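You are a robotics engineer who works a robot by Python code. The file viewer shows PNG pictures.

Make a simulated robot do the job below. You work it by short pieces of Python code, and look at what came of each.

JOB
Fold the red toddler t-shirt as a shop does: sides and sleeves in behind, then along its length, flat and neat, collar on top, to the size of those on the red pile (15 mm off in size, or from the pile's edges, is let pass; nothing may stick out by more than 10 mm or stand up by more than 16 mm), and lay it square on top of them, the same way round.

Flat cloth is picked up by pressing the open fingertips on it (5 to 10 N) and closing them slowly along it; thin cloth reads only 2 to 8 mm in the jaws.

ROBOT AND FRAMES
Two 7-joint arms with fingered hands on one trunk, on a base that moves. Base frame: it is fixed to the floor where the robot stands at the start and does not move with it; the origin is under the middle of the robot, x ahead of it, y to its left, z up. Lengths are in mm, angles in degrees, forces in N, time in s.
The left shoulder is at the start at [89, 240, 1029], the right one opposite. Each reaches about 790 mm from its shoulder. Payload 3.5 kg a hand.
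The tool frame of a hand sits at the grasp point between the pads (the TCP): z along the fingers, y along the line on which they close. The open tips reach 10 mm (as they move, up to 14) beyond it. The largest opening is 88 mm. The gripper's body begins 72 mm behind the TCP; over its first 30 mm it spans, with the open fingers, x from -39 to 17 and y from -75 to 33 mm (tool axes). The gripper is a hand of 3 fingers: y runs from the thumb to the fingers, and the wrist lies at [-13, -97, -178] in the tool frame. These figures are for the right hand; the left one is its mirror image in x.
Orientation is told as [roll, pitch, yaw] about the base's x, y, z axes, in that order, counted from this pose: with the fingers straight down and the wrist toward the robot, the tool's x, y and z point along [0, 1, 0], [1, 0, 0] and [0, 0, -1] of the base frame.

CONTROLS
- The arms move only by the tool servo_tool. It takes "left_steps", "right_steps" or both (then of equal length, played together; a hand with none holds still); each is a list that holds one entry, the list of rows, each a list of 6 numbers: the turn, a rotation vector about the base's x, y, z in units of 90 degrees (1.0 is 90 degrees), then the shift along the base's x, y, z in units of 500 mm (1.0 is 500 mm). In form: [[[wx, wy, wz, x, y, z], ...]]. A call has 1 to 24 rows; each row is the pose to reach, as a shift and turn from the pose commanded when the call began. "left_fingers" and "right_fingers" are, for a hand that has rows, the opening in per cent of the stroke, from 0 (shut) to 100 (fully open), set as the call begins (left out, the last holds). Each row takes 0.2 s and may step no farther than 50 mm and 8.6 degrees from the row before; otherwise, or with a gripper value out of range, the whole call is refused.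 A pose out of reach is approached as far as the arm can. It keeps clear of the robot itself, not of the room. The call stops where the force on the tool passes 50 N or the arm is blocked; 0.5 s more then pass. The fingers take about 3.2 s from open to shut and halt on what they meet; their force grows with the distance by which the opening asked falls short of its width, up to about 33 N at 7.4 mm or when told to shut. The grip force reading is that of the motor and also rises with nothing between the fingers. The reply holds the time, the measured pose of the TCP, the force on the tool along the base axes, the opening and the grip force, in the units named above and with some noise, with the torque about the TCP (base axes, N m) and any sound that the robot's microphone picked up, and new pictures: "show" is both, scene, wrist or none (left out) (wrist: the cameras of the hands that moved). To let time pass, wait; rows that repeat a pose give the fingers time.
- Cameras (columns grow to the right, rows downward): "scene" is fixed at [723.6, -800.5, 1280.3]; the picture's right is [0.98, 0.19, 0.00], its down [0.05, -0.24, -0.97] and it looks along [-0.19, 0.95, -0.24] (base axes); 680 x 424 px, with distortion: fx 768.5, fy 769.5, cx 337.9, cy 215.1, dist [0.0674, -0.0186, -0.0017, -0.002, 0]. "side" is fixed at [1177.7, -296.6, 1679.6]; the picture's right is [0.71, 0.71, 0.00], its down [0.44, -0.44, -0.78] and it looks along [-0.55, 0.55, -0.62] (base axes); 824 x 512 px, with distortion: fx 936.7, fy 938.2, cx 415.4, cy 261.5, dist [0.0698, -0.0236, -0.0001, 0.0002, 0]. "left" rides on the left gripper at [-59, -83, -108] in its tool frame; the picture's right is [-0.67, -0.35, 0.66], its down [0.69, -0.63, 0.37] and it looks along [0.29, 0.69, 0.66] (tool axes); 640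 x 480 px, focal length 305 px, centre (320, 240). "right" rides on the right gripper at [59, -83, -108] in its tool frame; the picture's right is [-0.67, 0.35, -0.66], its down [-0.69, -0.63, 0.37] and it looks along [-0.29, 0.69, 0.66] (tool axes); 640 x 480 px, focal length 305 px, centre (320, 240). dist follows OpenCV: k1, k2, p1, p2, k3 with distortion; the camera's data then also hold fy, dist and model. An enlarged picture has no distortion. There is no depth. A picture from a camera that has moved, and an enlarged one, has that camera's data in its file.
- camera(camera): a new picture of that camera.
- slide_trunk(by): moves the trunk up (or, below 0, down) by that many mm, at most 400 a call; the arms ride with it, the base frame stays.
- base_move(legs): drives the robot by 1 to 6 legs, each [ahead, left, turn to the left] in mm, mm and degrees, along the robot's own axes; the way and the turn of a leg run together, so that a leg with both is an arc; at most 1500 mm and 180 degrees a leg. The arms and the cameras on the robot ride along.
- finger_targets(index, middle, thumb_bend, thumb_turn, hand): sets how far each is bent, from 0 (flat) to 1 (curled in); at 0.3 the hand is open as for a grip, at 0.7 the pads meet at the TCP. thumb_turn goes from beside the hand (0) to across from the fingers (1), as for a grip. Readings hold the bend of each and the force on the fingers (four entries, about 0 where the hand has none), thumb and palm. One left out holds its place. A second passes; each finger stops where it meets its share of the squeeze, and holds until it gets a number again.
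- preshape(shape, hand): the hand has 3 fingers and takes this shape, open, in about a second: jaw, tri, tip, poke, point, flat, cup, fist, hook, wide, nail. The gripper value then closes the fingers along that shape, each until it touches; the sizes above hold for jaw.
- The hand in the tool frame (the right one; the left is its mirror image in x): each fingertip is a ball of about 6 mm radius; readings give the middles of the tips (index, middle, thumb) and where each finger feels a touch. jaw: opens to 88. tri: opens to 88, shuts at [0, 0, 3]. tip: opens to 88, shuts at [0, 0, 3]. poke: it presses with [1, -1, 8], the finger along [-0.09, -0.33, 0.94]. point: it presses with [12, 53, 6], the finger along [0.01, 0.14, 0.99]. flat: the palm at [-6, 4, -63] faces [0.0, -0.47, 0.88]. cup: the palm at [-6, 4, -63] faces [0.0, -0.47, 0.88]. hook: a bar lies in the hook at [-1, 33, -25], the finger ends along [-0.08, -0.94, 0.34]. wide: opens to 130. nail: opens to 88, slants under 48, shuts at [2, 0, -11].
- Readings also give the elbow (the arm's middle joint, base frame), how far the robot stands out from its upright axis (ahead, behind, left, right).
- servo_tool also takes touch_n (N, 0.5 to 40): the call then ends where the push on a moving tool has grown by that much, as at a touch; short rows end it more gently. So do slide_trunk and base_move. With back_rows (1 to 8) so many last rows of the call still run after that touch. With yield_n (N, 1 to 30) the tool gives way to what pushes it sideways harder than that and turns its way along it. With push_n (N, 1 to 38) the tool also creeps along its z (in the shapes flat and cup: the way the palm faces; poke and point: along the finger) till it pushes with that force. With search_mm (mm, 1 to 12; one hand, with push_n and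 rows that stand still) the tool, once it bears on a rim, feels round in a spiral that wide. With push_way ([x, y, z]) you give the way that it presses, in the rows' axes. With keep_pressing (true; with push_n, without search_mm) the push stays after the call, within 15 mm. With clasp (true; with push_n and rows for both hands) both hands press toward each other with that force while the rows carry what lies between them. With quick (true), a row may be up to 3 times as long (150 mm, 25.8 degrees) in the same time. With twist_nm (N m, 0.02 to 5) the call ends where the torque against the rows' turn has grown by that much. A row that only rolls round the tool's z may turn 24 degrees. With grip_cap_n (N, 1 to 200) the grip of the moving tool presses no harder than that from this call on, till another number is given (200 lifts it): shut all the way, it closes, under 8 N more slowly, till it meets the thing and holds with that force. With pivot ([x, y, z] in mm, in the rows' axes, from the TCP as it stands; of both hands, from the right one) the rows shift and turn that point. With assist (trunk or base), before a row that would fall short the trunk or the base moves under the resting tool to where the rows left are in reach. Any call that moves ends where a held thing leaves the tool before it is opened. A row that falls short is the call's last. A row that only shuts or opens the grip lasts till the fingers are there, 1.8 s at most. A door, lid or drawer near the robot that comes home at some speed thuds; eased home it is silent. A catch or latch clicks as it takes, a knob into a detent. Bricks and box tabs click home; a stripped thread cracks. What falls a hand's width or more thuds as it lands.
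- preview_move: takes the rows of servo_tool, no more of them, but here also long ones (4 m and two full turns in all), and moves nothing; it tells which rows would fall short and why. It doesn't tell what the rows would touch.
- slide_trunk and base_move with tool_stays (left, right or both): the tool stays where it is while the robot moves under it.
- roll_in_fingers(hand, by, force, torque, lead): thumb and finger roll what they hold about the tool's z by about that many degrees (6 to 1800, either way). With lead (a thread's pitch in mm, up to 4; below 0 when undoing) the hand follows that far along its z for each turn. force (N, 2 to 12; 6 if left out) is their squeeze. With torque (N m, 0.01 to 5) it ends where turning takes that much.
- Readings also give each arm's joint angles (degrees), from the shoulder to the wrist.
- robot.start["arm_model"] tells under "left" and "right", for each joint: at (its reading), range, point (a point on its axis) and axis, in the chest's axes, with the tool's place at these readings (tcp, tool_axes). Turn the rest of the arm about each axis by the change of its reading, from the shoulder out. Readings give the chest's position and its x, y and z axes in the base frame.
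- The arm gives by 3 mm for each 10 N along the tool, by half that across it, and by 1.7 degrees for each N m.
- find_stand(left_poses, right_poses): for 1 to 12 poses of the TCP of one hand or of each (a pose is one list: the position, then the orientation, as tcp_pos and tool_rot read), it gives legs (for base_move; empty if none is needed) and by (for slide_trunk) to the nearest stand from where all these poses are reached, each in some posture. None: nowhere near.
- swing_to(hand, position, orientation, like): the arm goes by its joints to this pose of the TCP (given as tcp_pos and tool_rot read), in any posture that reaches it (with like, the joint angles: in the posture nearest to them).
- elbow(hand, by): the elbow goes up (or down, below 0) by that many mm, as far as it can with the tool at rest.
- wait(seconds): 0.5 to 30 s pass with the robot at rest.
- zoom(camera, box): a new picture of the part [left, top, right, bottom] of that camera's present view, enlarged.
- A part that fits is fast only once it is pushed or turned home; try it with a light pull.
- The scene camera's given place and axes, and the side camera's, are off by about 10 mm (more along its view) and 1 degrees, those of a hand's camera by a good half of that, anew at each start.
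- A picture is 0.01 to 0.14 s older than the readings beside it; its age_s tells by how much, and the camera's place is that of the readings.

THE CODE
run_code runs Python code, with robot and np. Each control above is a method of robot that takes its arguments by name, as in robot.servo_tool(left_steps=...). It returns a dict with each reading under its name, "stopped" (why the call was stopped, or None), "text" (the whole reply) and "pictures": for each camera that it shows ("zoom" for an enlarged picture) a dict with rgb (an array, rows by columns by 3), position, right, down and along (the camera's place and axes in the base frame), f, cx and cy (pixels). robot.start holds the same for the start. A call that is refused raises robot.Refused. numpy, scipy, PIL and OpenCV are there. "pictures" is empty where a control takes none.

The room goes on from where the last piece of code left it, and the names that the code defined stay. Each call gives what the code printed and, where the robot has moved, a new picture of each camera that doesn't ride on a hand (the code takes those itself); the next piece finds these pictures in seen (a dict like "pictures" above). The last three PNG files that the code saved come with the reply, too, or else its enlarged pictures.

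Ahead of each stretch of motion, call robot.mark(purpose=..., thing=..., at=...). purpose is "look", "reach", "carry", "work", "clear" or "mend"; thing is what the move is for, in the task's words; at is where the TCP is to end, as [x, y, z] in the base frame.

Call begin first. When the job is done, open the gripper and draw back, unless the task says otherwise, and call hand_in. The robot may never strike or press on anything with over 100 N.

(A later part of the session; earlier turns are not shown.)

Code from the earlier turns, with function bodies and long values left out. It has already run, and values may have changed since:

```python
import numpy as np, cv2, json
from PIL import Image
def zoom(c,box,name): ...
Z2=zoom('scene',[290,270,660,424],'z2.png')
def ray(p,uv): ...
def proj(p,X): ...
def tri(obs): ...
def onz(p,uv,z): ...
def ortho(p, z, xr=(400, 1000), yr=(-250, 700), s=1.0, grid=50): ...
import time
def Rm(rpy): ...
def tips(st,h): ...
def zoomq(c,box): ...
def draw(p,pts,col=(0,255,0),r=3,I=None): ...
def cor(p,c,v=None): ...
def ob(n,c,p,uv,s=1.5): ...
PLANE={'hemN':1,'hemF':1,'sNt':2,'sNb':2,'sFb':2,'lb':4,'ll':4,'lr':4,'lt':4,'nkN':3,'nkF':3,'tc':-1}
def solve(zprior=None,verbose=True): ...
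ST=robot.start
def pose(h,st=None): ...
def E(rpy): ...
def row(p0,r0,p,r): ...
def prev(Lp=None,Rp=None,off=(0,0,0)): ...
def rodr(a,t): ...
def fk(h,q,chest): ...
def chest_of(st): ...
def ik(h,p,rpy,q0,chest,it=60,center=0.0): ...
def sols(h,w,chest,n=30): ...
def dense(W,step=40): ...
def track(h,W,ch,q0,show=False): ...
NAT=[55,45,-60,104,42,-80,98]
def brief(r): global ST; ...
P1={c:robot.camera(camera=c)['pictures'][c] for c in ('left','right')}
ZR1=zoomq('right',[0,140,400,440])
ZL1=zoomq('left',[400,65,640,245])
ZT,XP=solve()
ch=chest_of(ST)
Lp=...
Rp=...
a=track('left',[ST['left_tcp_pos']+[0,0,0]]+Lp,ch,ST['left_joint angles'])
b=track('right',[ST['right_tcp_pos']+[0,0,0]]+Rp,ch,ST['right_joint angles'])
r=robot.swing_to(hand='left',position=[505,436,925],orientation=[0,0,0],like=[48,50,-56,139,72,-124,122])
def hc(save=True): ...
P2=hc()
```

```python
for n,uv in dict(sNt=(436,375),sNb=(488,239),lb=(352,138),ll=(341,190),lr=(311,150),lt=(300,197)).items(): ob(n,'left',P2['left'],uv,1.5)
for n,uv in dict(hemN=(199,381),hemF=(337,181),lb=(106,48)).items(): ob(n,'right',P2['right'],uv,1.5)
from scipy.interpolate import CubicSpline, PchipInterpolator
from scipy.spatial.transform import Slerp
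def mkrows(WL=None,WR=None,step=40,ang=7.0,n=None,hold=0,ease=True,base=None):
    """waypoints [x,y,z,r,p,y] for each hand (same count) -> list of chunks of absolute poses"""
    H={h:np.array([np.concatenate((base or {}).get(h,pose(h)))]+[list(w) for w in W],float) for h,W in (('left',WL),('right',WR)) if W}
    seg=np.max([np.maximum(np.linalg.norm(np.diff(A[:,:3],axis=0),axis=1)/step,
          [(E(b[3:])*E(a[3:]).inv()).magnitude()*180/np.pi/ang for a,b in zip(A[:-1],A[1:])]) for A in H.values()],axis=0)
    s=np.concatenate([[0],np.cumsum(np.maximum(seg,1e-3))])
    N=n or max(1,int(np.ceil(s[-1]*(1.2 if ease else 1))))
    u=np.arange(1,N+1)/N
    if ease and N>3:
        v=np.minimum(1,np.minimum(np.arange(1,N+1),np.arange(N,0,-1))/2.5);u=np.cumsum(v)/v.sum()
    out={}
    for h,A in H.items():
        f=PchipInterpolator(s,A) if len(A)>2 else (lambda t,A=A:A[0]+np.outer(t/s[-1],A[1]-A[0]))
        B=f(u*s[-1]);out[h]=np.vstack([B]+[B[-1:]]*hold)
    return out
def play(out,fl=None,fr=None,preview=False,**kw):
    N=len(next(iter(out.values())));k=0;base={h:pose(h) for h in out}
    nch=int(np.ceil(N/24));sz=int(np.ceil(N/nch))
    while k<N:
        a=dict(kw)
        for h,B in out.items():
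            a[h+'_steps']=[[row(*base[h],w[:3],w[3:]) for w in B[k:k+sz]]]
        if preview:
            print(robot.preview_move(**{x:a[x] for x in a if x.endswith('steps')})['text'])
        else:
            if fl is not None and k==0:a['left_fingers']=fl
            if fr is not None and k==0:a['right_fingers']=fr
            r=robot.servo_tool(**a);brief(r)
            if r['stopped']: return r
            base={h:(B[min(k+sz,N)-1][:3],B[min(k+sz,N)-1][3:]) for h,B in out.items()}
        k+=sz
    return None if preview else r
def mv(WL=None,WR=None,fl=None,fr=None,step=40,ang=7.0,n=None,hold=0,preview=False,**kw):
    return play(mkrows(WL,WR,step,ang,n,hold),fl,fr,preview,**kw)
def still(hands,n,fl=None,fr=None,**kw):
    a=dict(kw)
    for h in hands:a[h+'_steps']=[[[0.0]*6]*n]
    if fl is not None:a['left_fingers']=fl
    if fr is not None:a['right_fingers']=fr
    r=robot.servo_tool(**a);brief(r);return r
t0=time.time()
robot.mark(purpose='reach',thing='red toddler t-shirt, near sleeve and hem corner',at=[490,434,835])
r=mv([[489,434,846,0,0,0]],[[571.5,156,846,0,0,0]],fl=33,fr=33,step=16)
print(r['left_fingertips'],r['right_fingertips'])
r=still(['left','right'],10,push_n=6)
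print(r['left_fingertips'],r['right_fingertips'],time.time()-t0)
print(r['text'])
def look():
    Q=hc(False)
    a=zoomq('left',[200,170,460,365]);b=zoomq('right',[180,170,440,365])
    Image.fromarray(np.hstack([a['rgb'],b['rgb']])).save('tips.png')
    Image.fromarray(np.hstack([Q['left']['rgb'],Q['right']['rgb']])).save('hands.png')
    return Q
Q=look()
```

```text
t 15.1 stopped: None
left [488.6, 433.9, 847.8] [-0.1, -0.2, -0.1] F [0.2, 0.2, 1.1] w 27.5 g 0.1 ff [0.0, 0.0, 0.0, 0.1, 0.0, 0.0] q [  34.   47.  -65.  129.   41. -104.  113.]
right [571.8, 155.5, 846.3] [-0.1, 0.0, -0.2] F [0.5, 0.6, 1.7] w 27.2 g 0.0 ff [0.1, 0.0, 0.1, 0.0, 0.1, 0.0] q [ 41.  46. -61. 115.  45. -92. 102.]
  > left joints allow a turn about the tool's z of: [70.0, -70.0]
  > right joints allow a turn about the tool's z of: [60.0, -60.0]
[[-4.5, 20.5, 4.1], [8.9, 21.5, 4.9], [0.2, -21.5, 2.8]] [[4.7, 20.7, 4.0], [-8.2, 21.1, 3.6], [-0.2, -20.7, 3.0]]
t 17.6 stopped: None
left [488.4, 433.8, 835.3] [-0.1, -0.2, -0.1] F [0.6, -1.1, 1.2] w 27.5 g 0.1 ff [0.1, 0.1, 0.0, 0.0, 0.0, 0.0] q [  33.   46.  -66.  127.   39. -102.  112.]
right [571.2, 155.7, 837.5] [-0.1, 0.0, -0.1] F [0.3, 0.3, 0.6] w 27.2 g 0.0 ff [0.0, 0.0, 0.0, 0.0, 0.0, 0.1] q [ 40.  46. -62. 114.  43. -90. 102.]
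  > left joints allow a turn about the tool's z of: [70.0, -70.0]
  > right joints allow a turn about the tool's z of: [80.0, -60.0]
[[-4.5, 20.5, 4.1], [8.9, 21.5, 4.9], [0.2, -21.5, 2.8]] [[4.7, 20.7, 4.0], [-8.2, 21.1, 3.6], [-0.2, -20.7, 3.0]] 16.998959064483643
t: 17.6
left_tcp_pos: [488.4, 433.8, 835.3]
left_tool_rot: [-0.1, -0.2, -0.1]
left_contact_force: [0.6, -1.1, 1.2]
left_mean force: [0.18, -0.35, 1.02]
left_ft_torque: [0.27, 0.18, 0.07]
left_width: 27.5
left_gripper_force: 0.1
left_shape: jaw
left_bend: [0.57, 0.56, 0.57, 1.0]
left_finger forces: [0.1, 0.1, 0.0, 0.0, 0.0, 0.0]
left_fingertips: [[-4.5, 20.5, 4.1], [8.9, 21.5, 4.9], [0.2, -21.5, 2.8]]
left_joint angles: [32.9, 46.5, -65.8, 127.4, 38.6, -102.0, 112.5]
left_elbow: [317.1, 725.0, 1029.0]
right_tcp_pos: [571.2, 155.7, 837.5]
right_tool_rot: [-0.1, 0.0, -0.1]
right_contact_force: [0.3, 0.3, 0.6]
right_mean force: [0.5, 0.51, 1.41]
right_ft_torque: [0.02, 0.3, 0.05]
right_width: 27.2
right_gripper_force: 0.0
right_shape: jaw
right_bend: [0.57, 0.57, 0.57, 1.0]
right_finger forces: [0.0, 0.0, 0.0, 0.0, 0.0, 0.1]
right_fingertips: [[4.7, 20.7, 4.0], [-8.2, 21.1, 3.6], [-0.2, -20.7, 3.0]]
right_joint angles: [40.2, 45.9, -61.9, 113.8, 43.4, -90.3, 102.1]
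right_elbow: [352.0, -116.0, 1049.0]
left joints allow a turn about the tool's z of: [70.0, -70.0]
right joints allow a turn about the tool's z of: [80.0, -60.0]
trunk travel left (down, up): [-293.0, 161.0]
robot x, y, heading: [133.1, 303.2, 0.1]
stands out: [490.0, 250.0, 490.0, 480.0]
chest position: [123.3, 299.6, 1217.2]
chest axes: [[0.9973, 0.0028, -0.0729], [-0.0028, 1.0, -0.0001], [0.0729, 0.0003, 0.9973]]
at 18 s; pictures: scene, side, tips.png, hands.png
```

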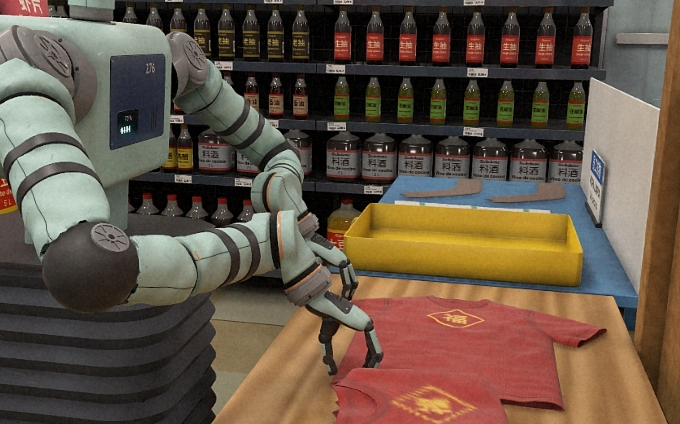

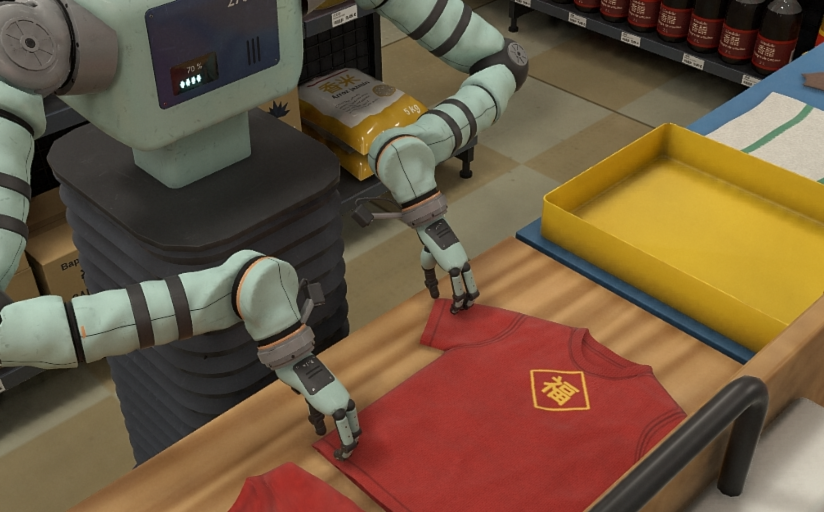

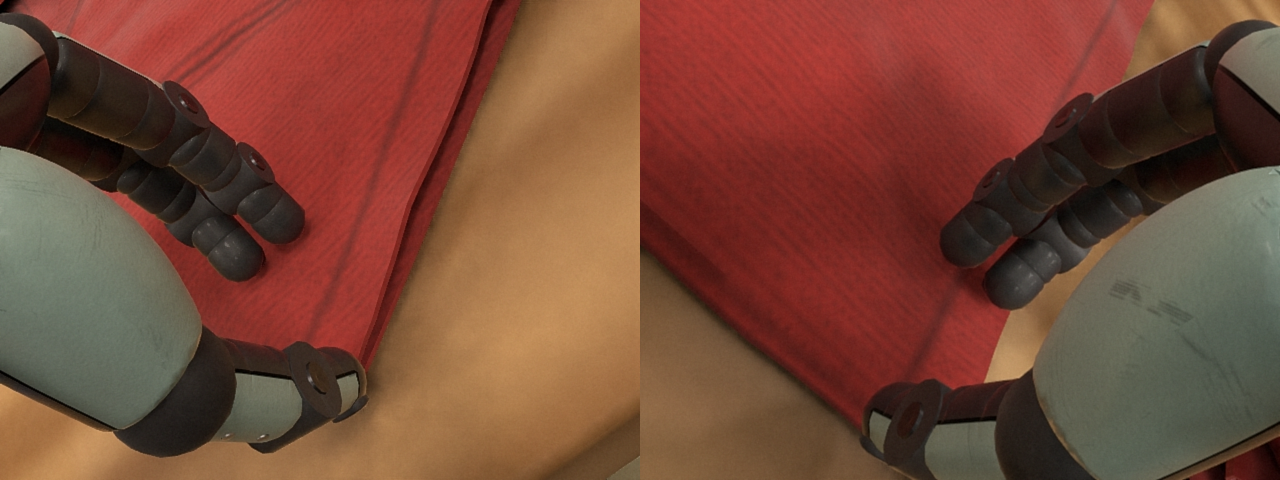

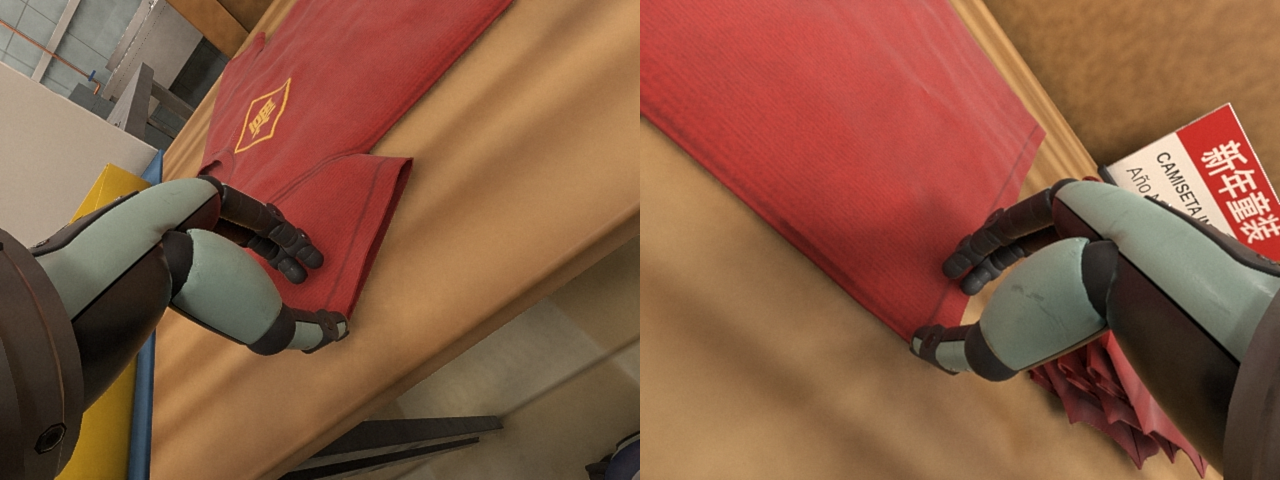

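```python
robot.mark(purpose='work',thing='red toddler t-shirt, pinch near sleeve and hem corner',at=[489,434,830])
r=still(['left','right'],10,push_n=7)
print(r['left_fingertips'],r['right_fingertips'],r['left_mean force'],r['right_mean force'])
if min(r['left_contact_force'][2],r['right_contact_force'][2])>4.5:
    r=still(['left','right'],10,fl=0,fr=0,push_n=7)
    print(r['left_fingertips'],r['right_fingertips'])
Q=look()
```

```text
t 19.8 stopped: None
left [488.3, 434.0, 831.3] [0.0, -0.5, -0.1] F [0.4, 0.2, 6.3] w 28.5 g 0.0 ff [0.0, 0.0, 0.0, 0.1, 0.0, 0.0] q [  33.   46.  -66.  127.   38. -101.  112.]
right [571.6, 155.9, 830.8] [-0.1, -0.4, -0.1] F [-0.4, 0.9, 6.6] w 29.1 g 0.1 ff [0.1, 0.0, 0.0, 0.0, 0.0, 0.1] q [ 40.  45. -62. 113.  42. -89. 102.]
  > left joints allow a turn about the tool's z of: [80.0, -70.0]
  > right joints allow a turn about the tool's z of: [80.0, -60.0]
[[-5.0, 20.1, 2.3], [9.1, 20.4, 3.9], [0.2, -21.5, 2.8]] [[5.2, 20.1, 2.7], [-9.6, 20.1, 3.0], [-0.2, -20.7, 3.0]] [0.3, -0.05, 4.38] [0.36, 0.65, 3.44]
t 23.6 stopped: None
left [487.8, 433.7, 831.6] [-0.1, -0.3, -0.1] F [0.2, 0.1, 6.1] w 0.0 g 33.1 ff [0.0, 0.0, 0.0, 0.0, 0.1, 0.0] q [  33.   46.  -66.  127.   38. -101.  112.]
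right [571.7, 155.8, 831.9] [-0.1, -0.2, -0.2] F [-0.2, 0.3, 8.9] w 0.0 g 32.9 ff [0.0, 0.0, 0.1, 0.0, 0.1, 0.1] q [ 40.  45. -62. 113.  42. -89. 102.]
  > left joints allow a turn about the tool's z of: [80.0, -70.0]
  > right joints allow a turn about the tool's z of: [80.0, -60.0]
[[-6.3, 3.4, 3.8], [9.0, -2.9, 1.1], [1.9, -0.8, 3.2]] [[5.8, 4.5, 3.7], [-9.4, 3.0, 4.4], [1.1, -5.2, 4.0]]
at 24 s; pictures: scene, side, tips.png, hands.png
```

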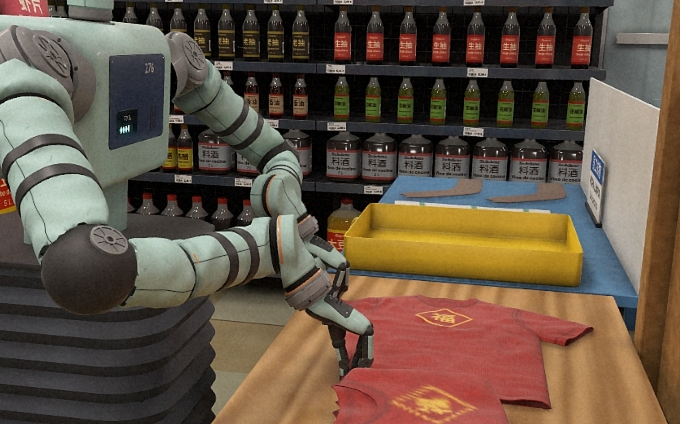

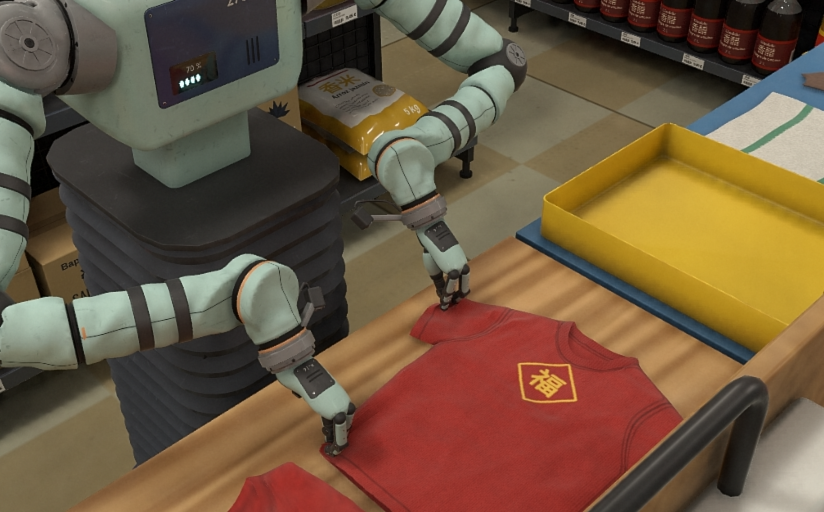

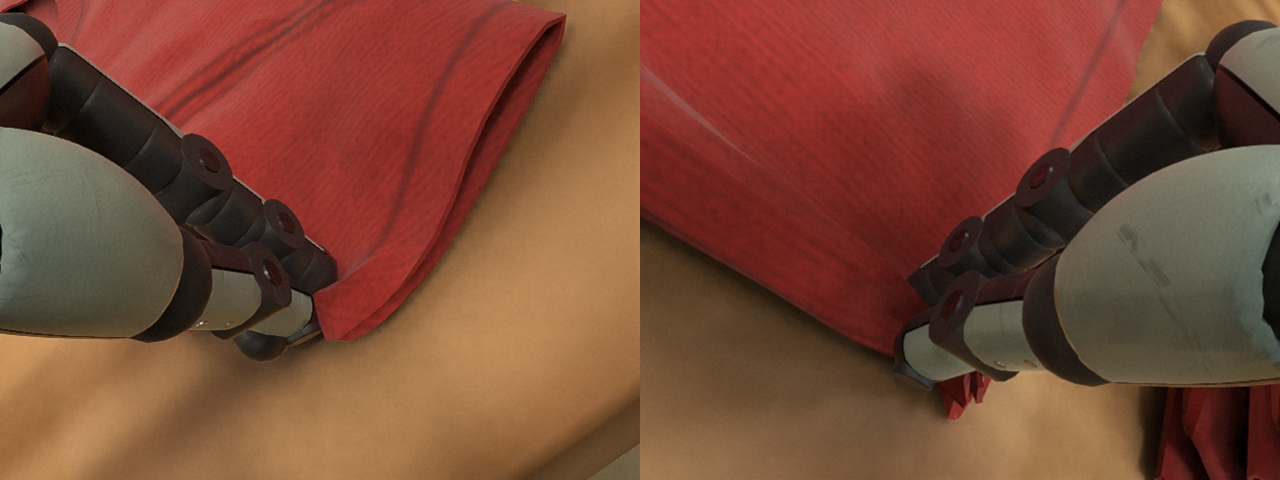

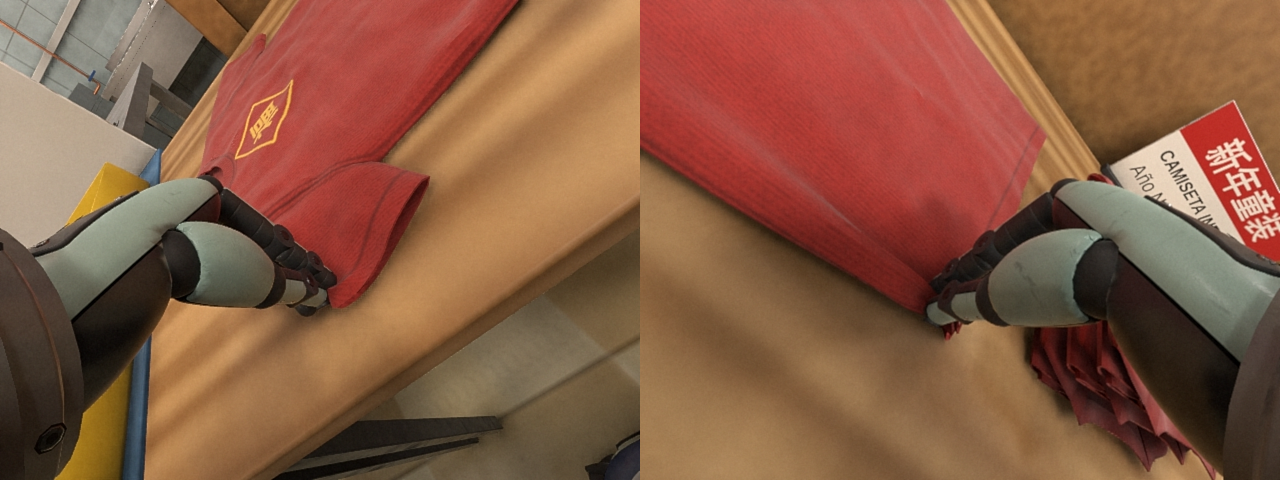

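```python
ZT=821.5
DU,DV=85.0,277.0
def pair(xr,yr,zr,th,pit=0,du=None,dv=None):
    du=DU if du is None else du;dv=DV if dv is None else dv
    t=np.radians(th)
    return [xr-du*np.cos(t),yr+dv,zr+du*np.sin(t),0,pit,0],[xr,yr,zr,0,pit,0]
W=[pair(574,157,850,22),pair(585,160,900,55),pair(590,165,960,76)]
robot.mark(purpose='work',thing='red toddler t-shirt, lift to turn it face down',at=W[-1][0][:3])
r=mv([w[0] for w in W],[w[1] for w in W],step=22)
Q=look()
```

```text
t 26.7 stopped: None
left [570.1, 442.3, 1039.7] [0.3, 0.0, 0.3] F [-1.5, -0.7, -1.0] w 0.0 g 2.7 ff [0.0, 0.0, 0.1, 0.1, 0.1, 0.0] q [  57.   51.  -44.  129.   87. -124.  116.]
right [589.5, 165.1, 957.2] [0.4, 0.1, 0.4] F [0.9, -1.2, -0.3] w 0.0 g 32.8 ff [0.1, 0.0, 0.0, 0.0, 0.1, 0.1] q [  52.   49.  -54.  122.   67. -106.  106.]
  > left joints allow a turn about the tool's z of: [150.0, -30.0]
  > right joints allow a turn about the tool's z of: [40.0, -310.0]
at 27 s; pictures: scene, side, tips.png, hands.png
```

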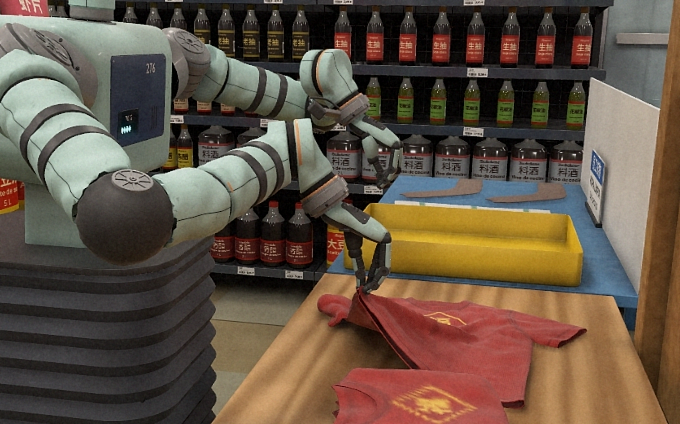

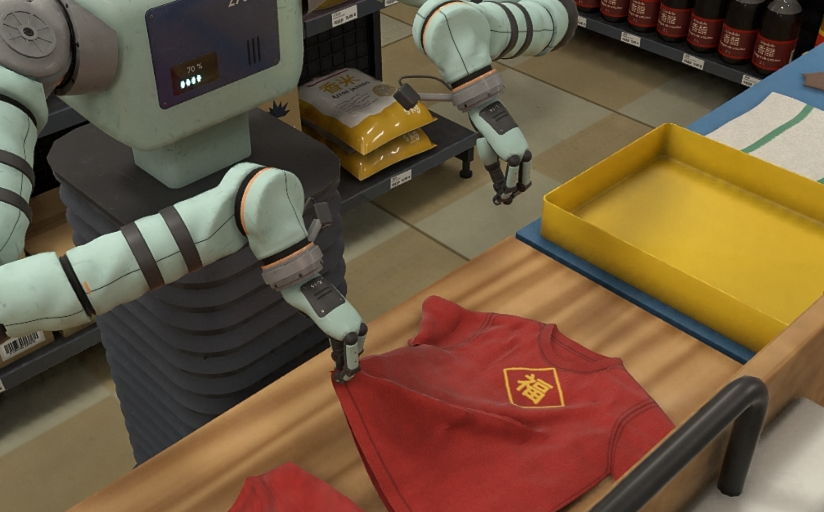

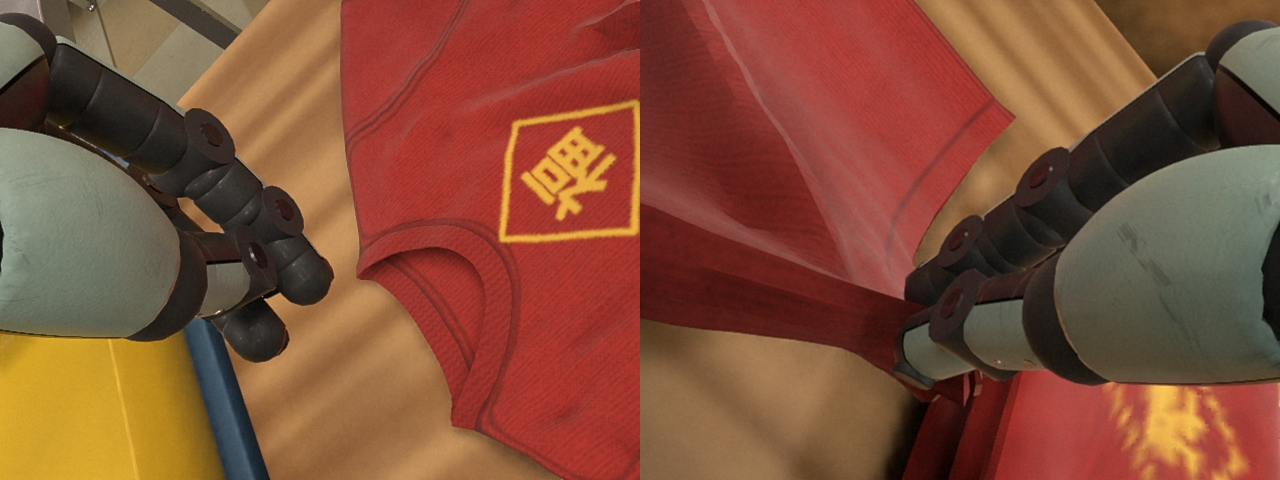

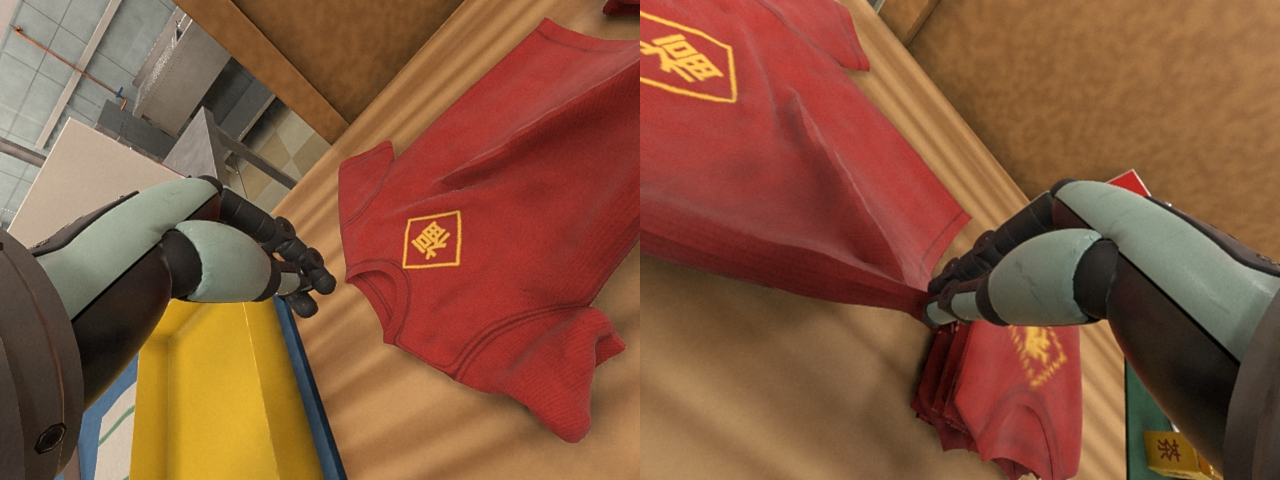

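```python
print(ST['left_fingertips'],ST['right_fingertips'],ST['left_bend'],ST['right_bend'])
a=zoomq('side',[390,280,550,380]);b=zoomq('scene',[300,275,420,350]);c=zoomq('left',[400,280,640,460])
Image.fromarray(a['rgb']).save('a.png');Image.fromarray(b['rgb']).save('b.png')
def duo(ims,name):
    ims=[Image.fromarray(i) if isinstance(i,np.ndarray) else i for i in ims]
    I=Image.new('RGB',(sum(i.width for i in ims),max(i.height for i in ims)));x=0
    for i in ims: I.paste(i,(x,0));x+=i.width
    I.save(name)
duo([ortho(cor(Q['left'],'left'),ZT+4,xr=(420,720),yr=(280,580),s=2,grid=20),ortho(cor(a,'side'),ZT+4,xr=(420,720),yr=(280,580),s=2,grid=20)],'c.png')
```

```text
[[-6.9, -1.0, 0.6], [9.0, -4.8, -0.9], [1.0, 9.9, -1.0]] [[5.8, 4.5, 3.7], [-9.4, 3.0, 4.4], [1.1, -5.2, 4.0]] [0.73, 0.74, 0.7, 1.0] [0.66, 0.71, 0.32, 1.0]
at 27 s; pictures: a.png, b.png, c.png
```

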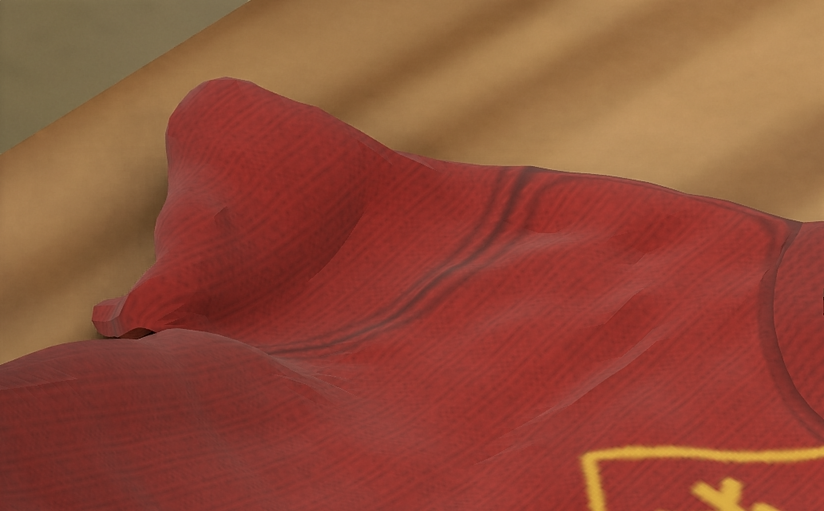

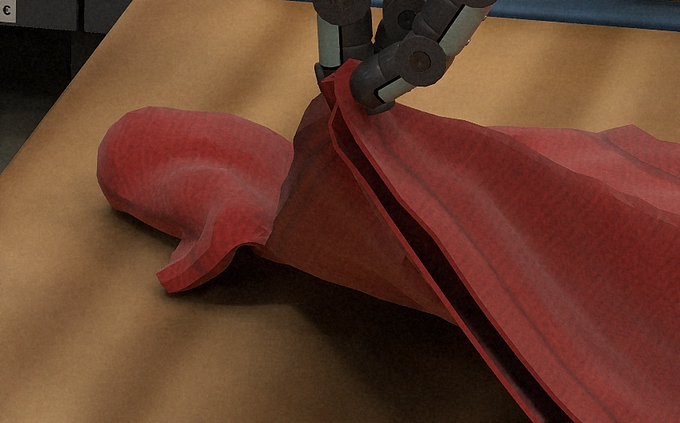

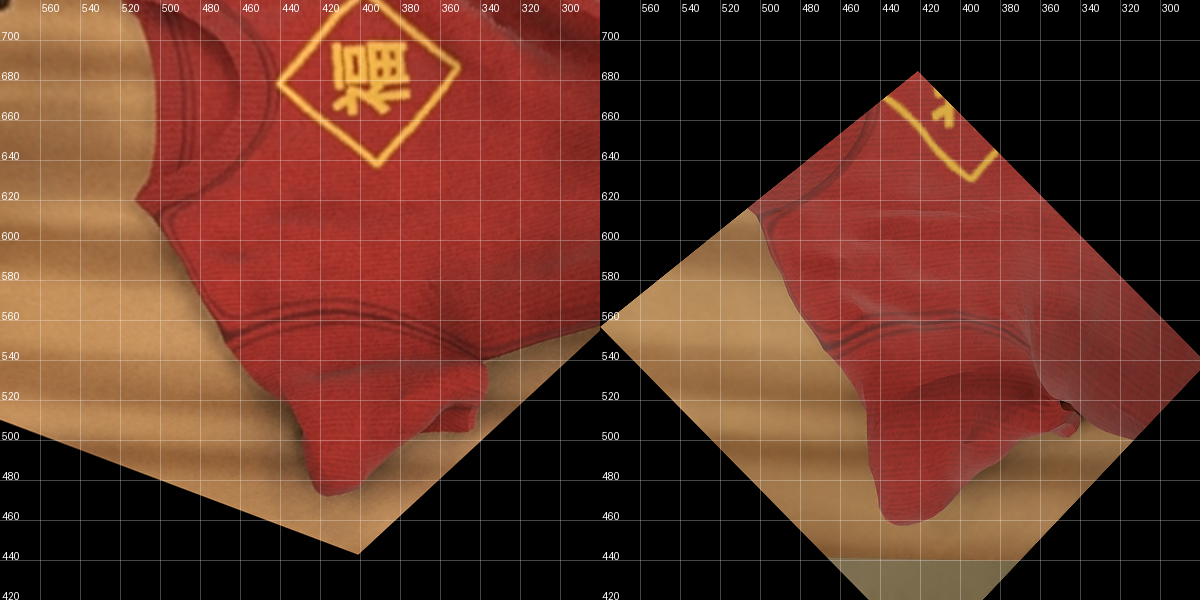

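```python
robot.mark(purpose='mend',thing='red toddler t-shirt, grip the near shoulder',at=[587.5,471,831])
r=mv([[586,468,880,0,0,4],[587.5,471,835,0,0,4]],None,fl=33,step=26)
print(r['left_fingertips'])
r=still(['left'],7,push_n=7)
print(r['left_fingertips'],r['left_mean force'])
Q=look()
```

```text
t 29.3 stopped: None
left [587.1, 470.8, 834.5] [-0.2, 0.2, 4.0] F [-0.6, 0.5, 0.9] w 30.4 g 0.1 ff [0.0, 0.0, 0.1, 0.0, 0.0, 0.0] q [ 35.  45. -54. 111.  43. -90.  97.]
right [589.6, 165.2, 957.0] [0.4, 0.1, 0.4] F [1.0, -1.0, -0.1] w 0.0 g 32.6 ff [0.0, 0.0, 0.0, 0.0, 0.0, 0.1] q [  52.   49.  -54.  122.   67. -106.  106.]
  > left joints allow a turn about the tool's z of: [60.0, -90.0]
[[-6.3, 20.0, 3.4], [10.2, 21.9, 2.8], [0.0, -21.3, 3.0]]
t 31.2 stopped: None
left [587.5, 470.7, 831.5] [-0.2, -0.1, 4.1] F [-0.3, 0.0, 7.4] w 29.1 g 0.0 ff [0.1, 0.0, 0.1, 0.1, 0.0, 0.0] q [ 35.  45. -54. 110.  42. -89.  97.]
right [589.2, 165.0, 957.1] [0.4, 0.1, 0.4] F [0.9, -1.1, 0.0] w 0.0 g 32.9 ff [0.0, 0.0, 0.1, 0.0, 0.0, 0.1] q [  52.   49.  -54.  122.   67. -106.  106.]
  > left joints allow a turn about the tool's z of: [60.0, -90.0]
[[-6.3, 20.0, 3.4], [8.5, 20.2, 2.8], [0.1, -21.3, 3.1]] [0.07, 0.08, 5.43]
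at 31 s; pictures: scene, side, tips.png, hands.png
```

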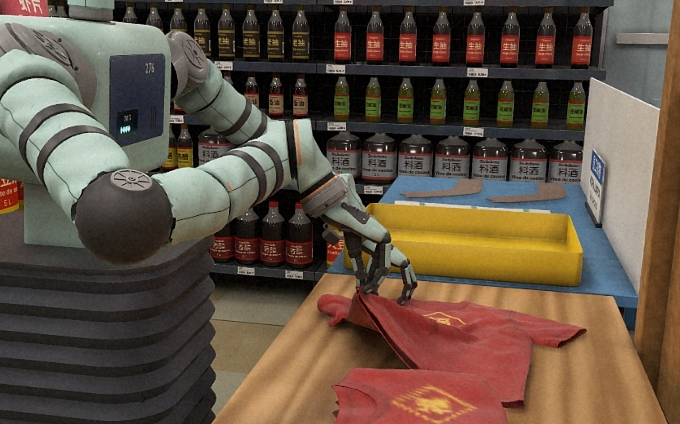

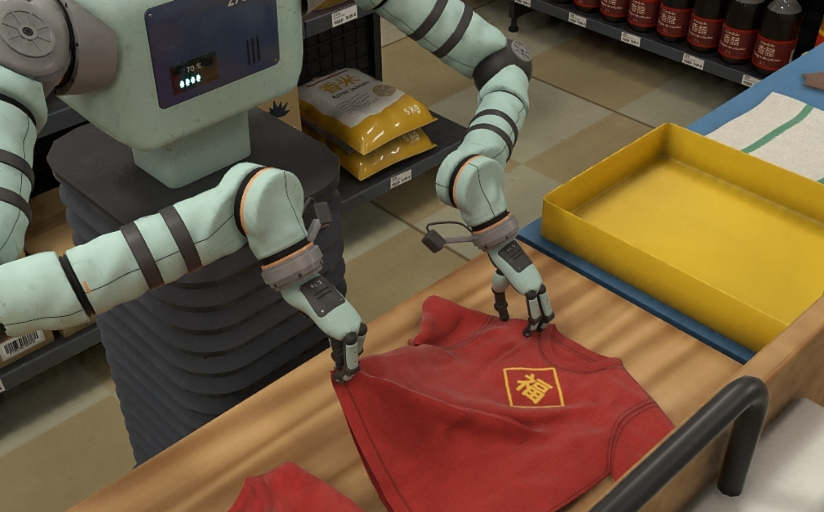

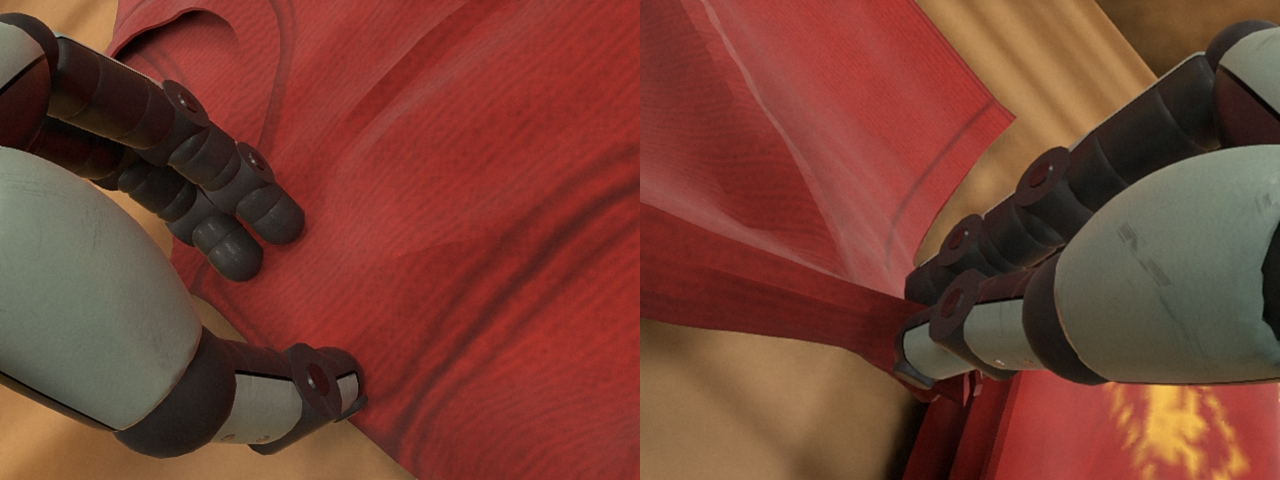

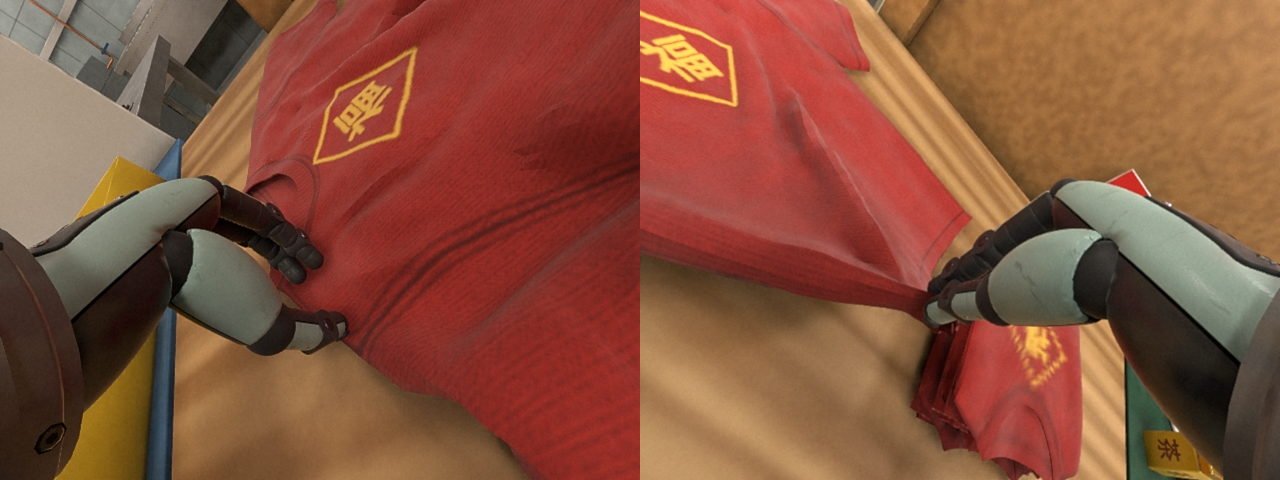

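```python
robot.mark(purpose='work',thing='red toddler t-shirt, pinch the near shoulder',at=[587.5,471,831])
r=still(['left'],8,fl=0,push_n=7,grip_cap_n=14)
print(r['left_fingertips'],r['left_bend'])
Q=look()
a=zoomq('side',[470,280,590,355]);Image.fromarray(a['rgb']).save('a.png')
```

```text
t 34.3 stopped: None
left [588.0, 470.2, 832.4] [-0.2, 0.1, 4.0] F [-0.3, -0.6, 6.7] w 0.0 g 14.3 ff [0.0, 0.1, 0.0, 0.1, 0.1, 0.0] q [ 35.  45. -54. 110.  42. -89.  96.]
right [589.3, 164.9, 957.1] [0.4, 0.1, 0.4] F [0.8, -1.1, 0.0] w 0.0 g 32.5 ff [0.0, 0.0, 0.0, 0.1, 0.1, 0.0] q [  52.   49.  -54.  122.   67. -106.  106.]
  > left joints allow a turn about the tool's z of: [60.0, -90.0]
[[-7.3, 3.9, 3.6], [9.9, 2.3, 3.9], [-0.7, -9.7, 3.3]] [0.69, 0.7, 0.7, 1.0]
at 34 s; pictures: scene, side, tips.png, hands.png, a.png
```

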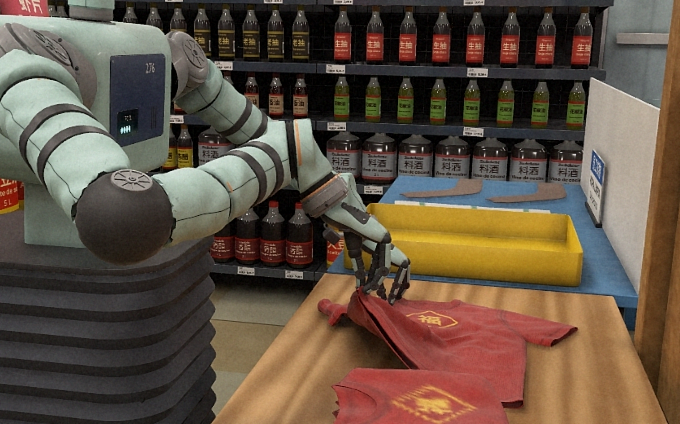

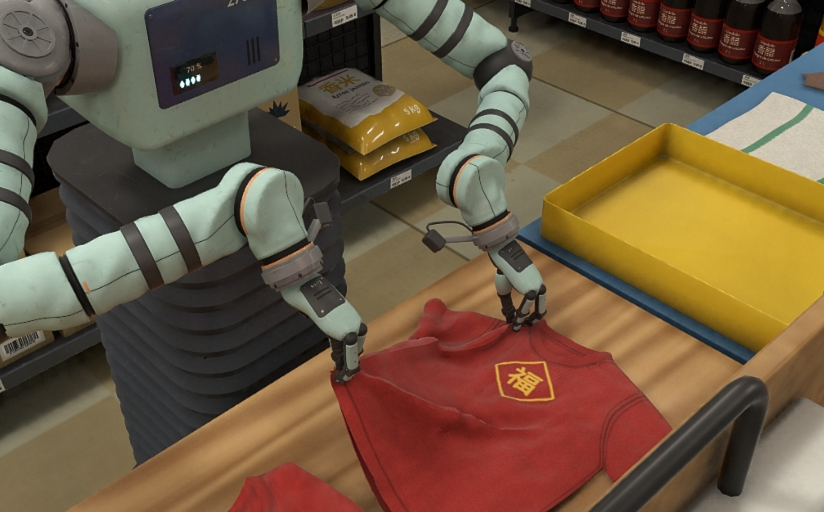

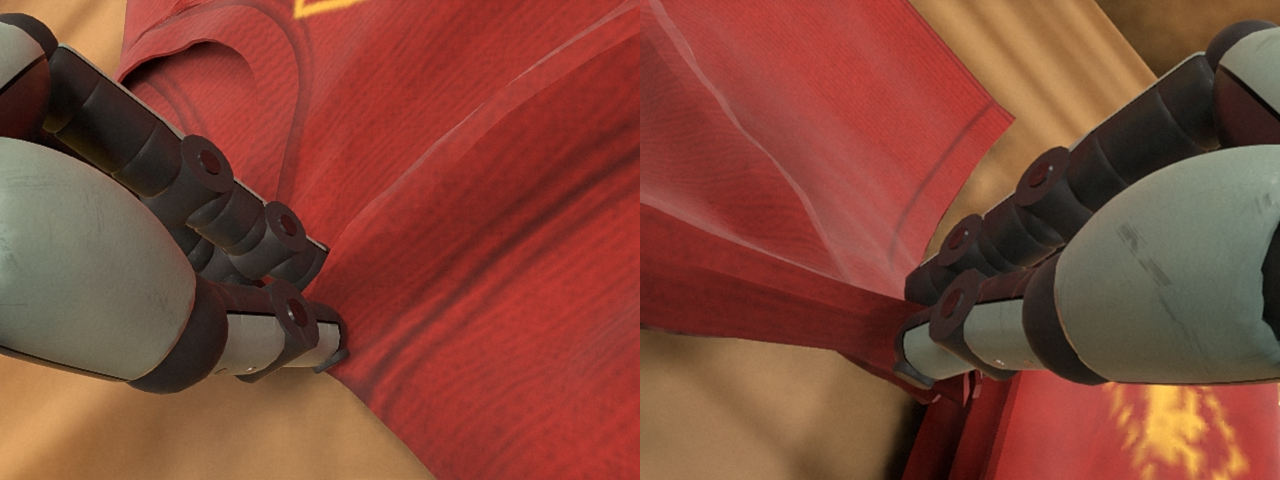

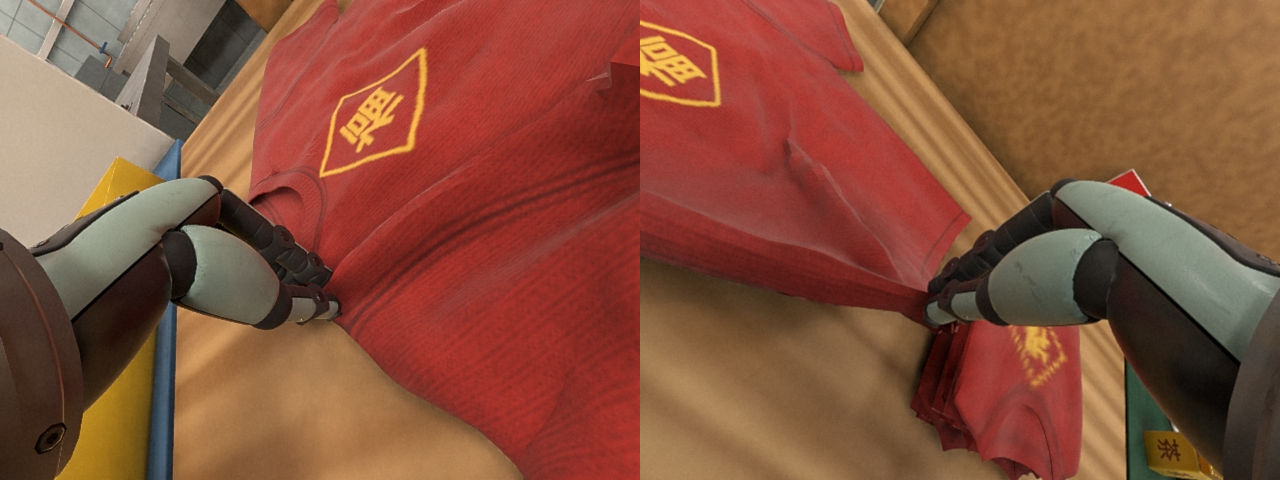

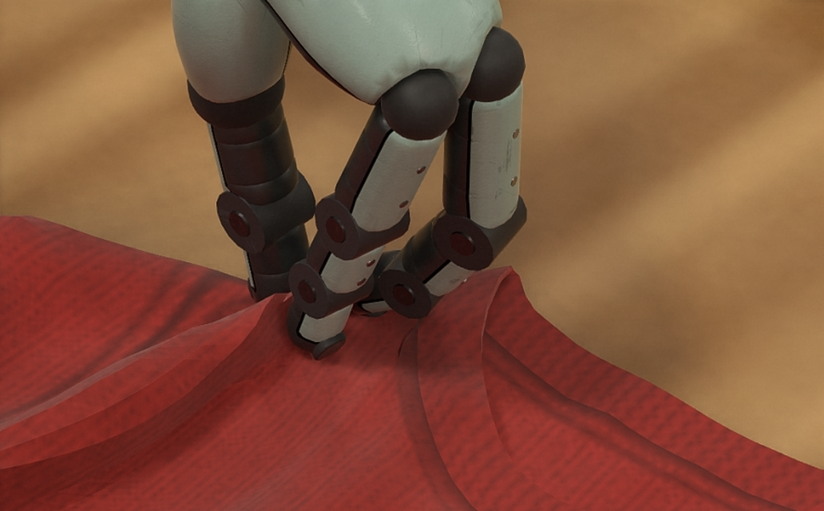

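```python
DU,DV=-40.0,338.0
W=[([588,478,862,0,0,3],[589,165,960,0,0,0]),([584,498,930,0,0,1],[584,166,985,0,0,0]),pair(565,168,1050,88)]
robot.mark(purpose='work',thing='red toddler t-shirt, lift to turn it face down',at=W[-1][0][:3])
r=mv([w[0] for w in W],[w[1] for w in W],step=22)
print(r['left_fingertips'],r['right_fingertips'])
Q=look()
```

```text
t 37.0 stopped: None
left [565.6, 507.0, 1006.9] [0.0, 0.1, 0.1] F [0.9, -0.7, -0.7] w 0.0 g 14.0 ff [0.0, 0.0, 0.0, 0.0, 0.0, 0.0] q [  46.   63.  -41.  132.   77. -106.  101.]
right [565.6, 168.1, 1049.7] [-0.1, 0.1, -0.1] F [0.8, 0.0, -0.3] w 0.0 g 32.8 ff [0.1, 0.0, 0.0, 0.0, 0.1, 0.0] q [  64.   54.  -51.  130.   90. -121.  120.]
  > left joints allow a turn about the tool's z of: [150.0, -40.0]
  > right joints allow a turn about the tool's z of: [30.0, -140.0]
[[-6.8, 1.8, 4.5], [9.9, 2.3, 3.9], [-0.7, -9.7, 3.3]] [[5.8, 4.5, 3.7], [-9.4, 3.0, 4.4], [1.1, -5.2, 4.0]]
at 37 s; pictures: scene, side, tips.png, hands.png
```

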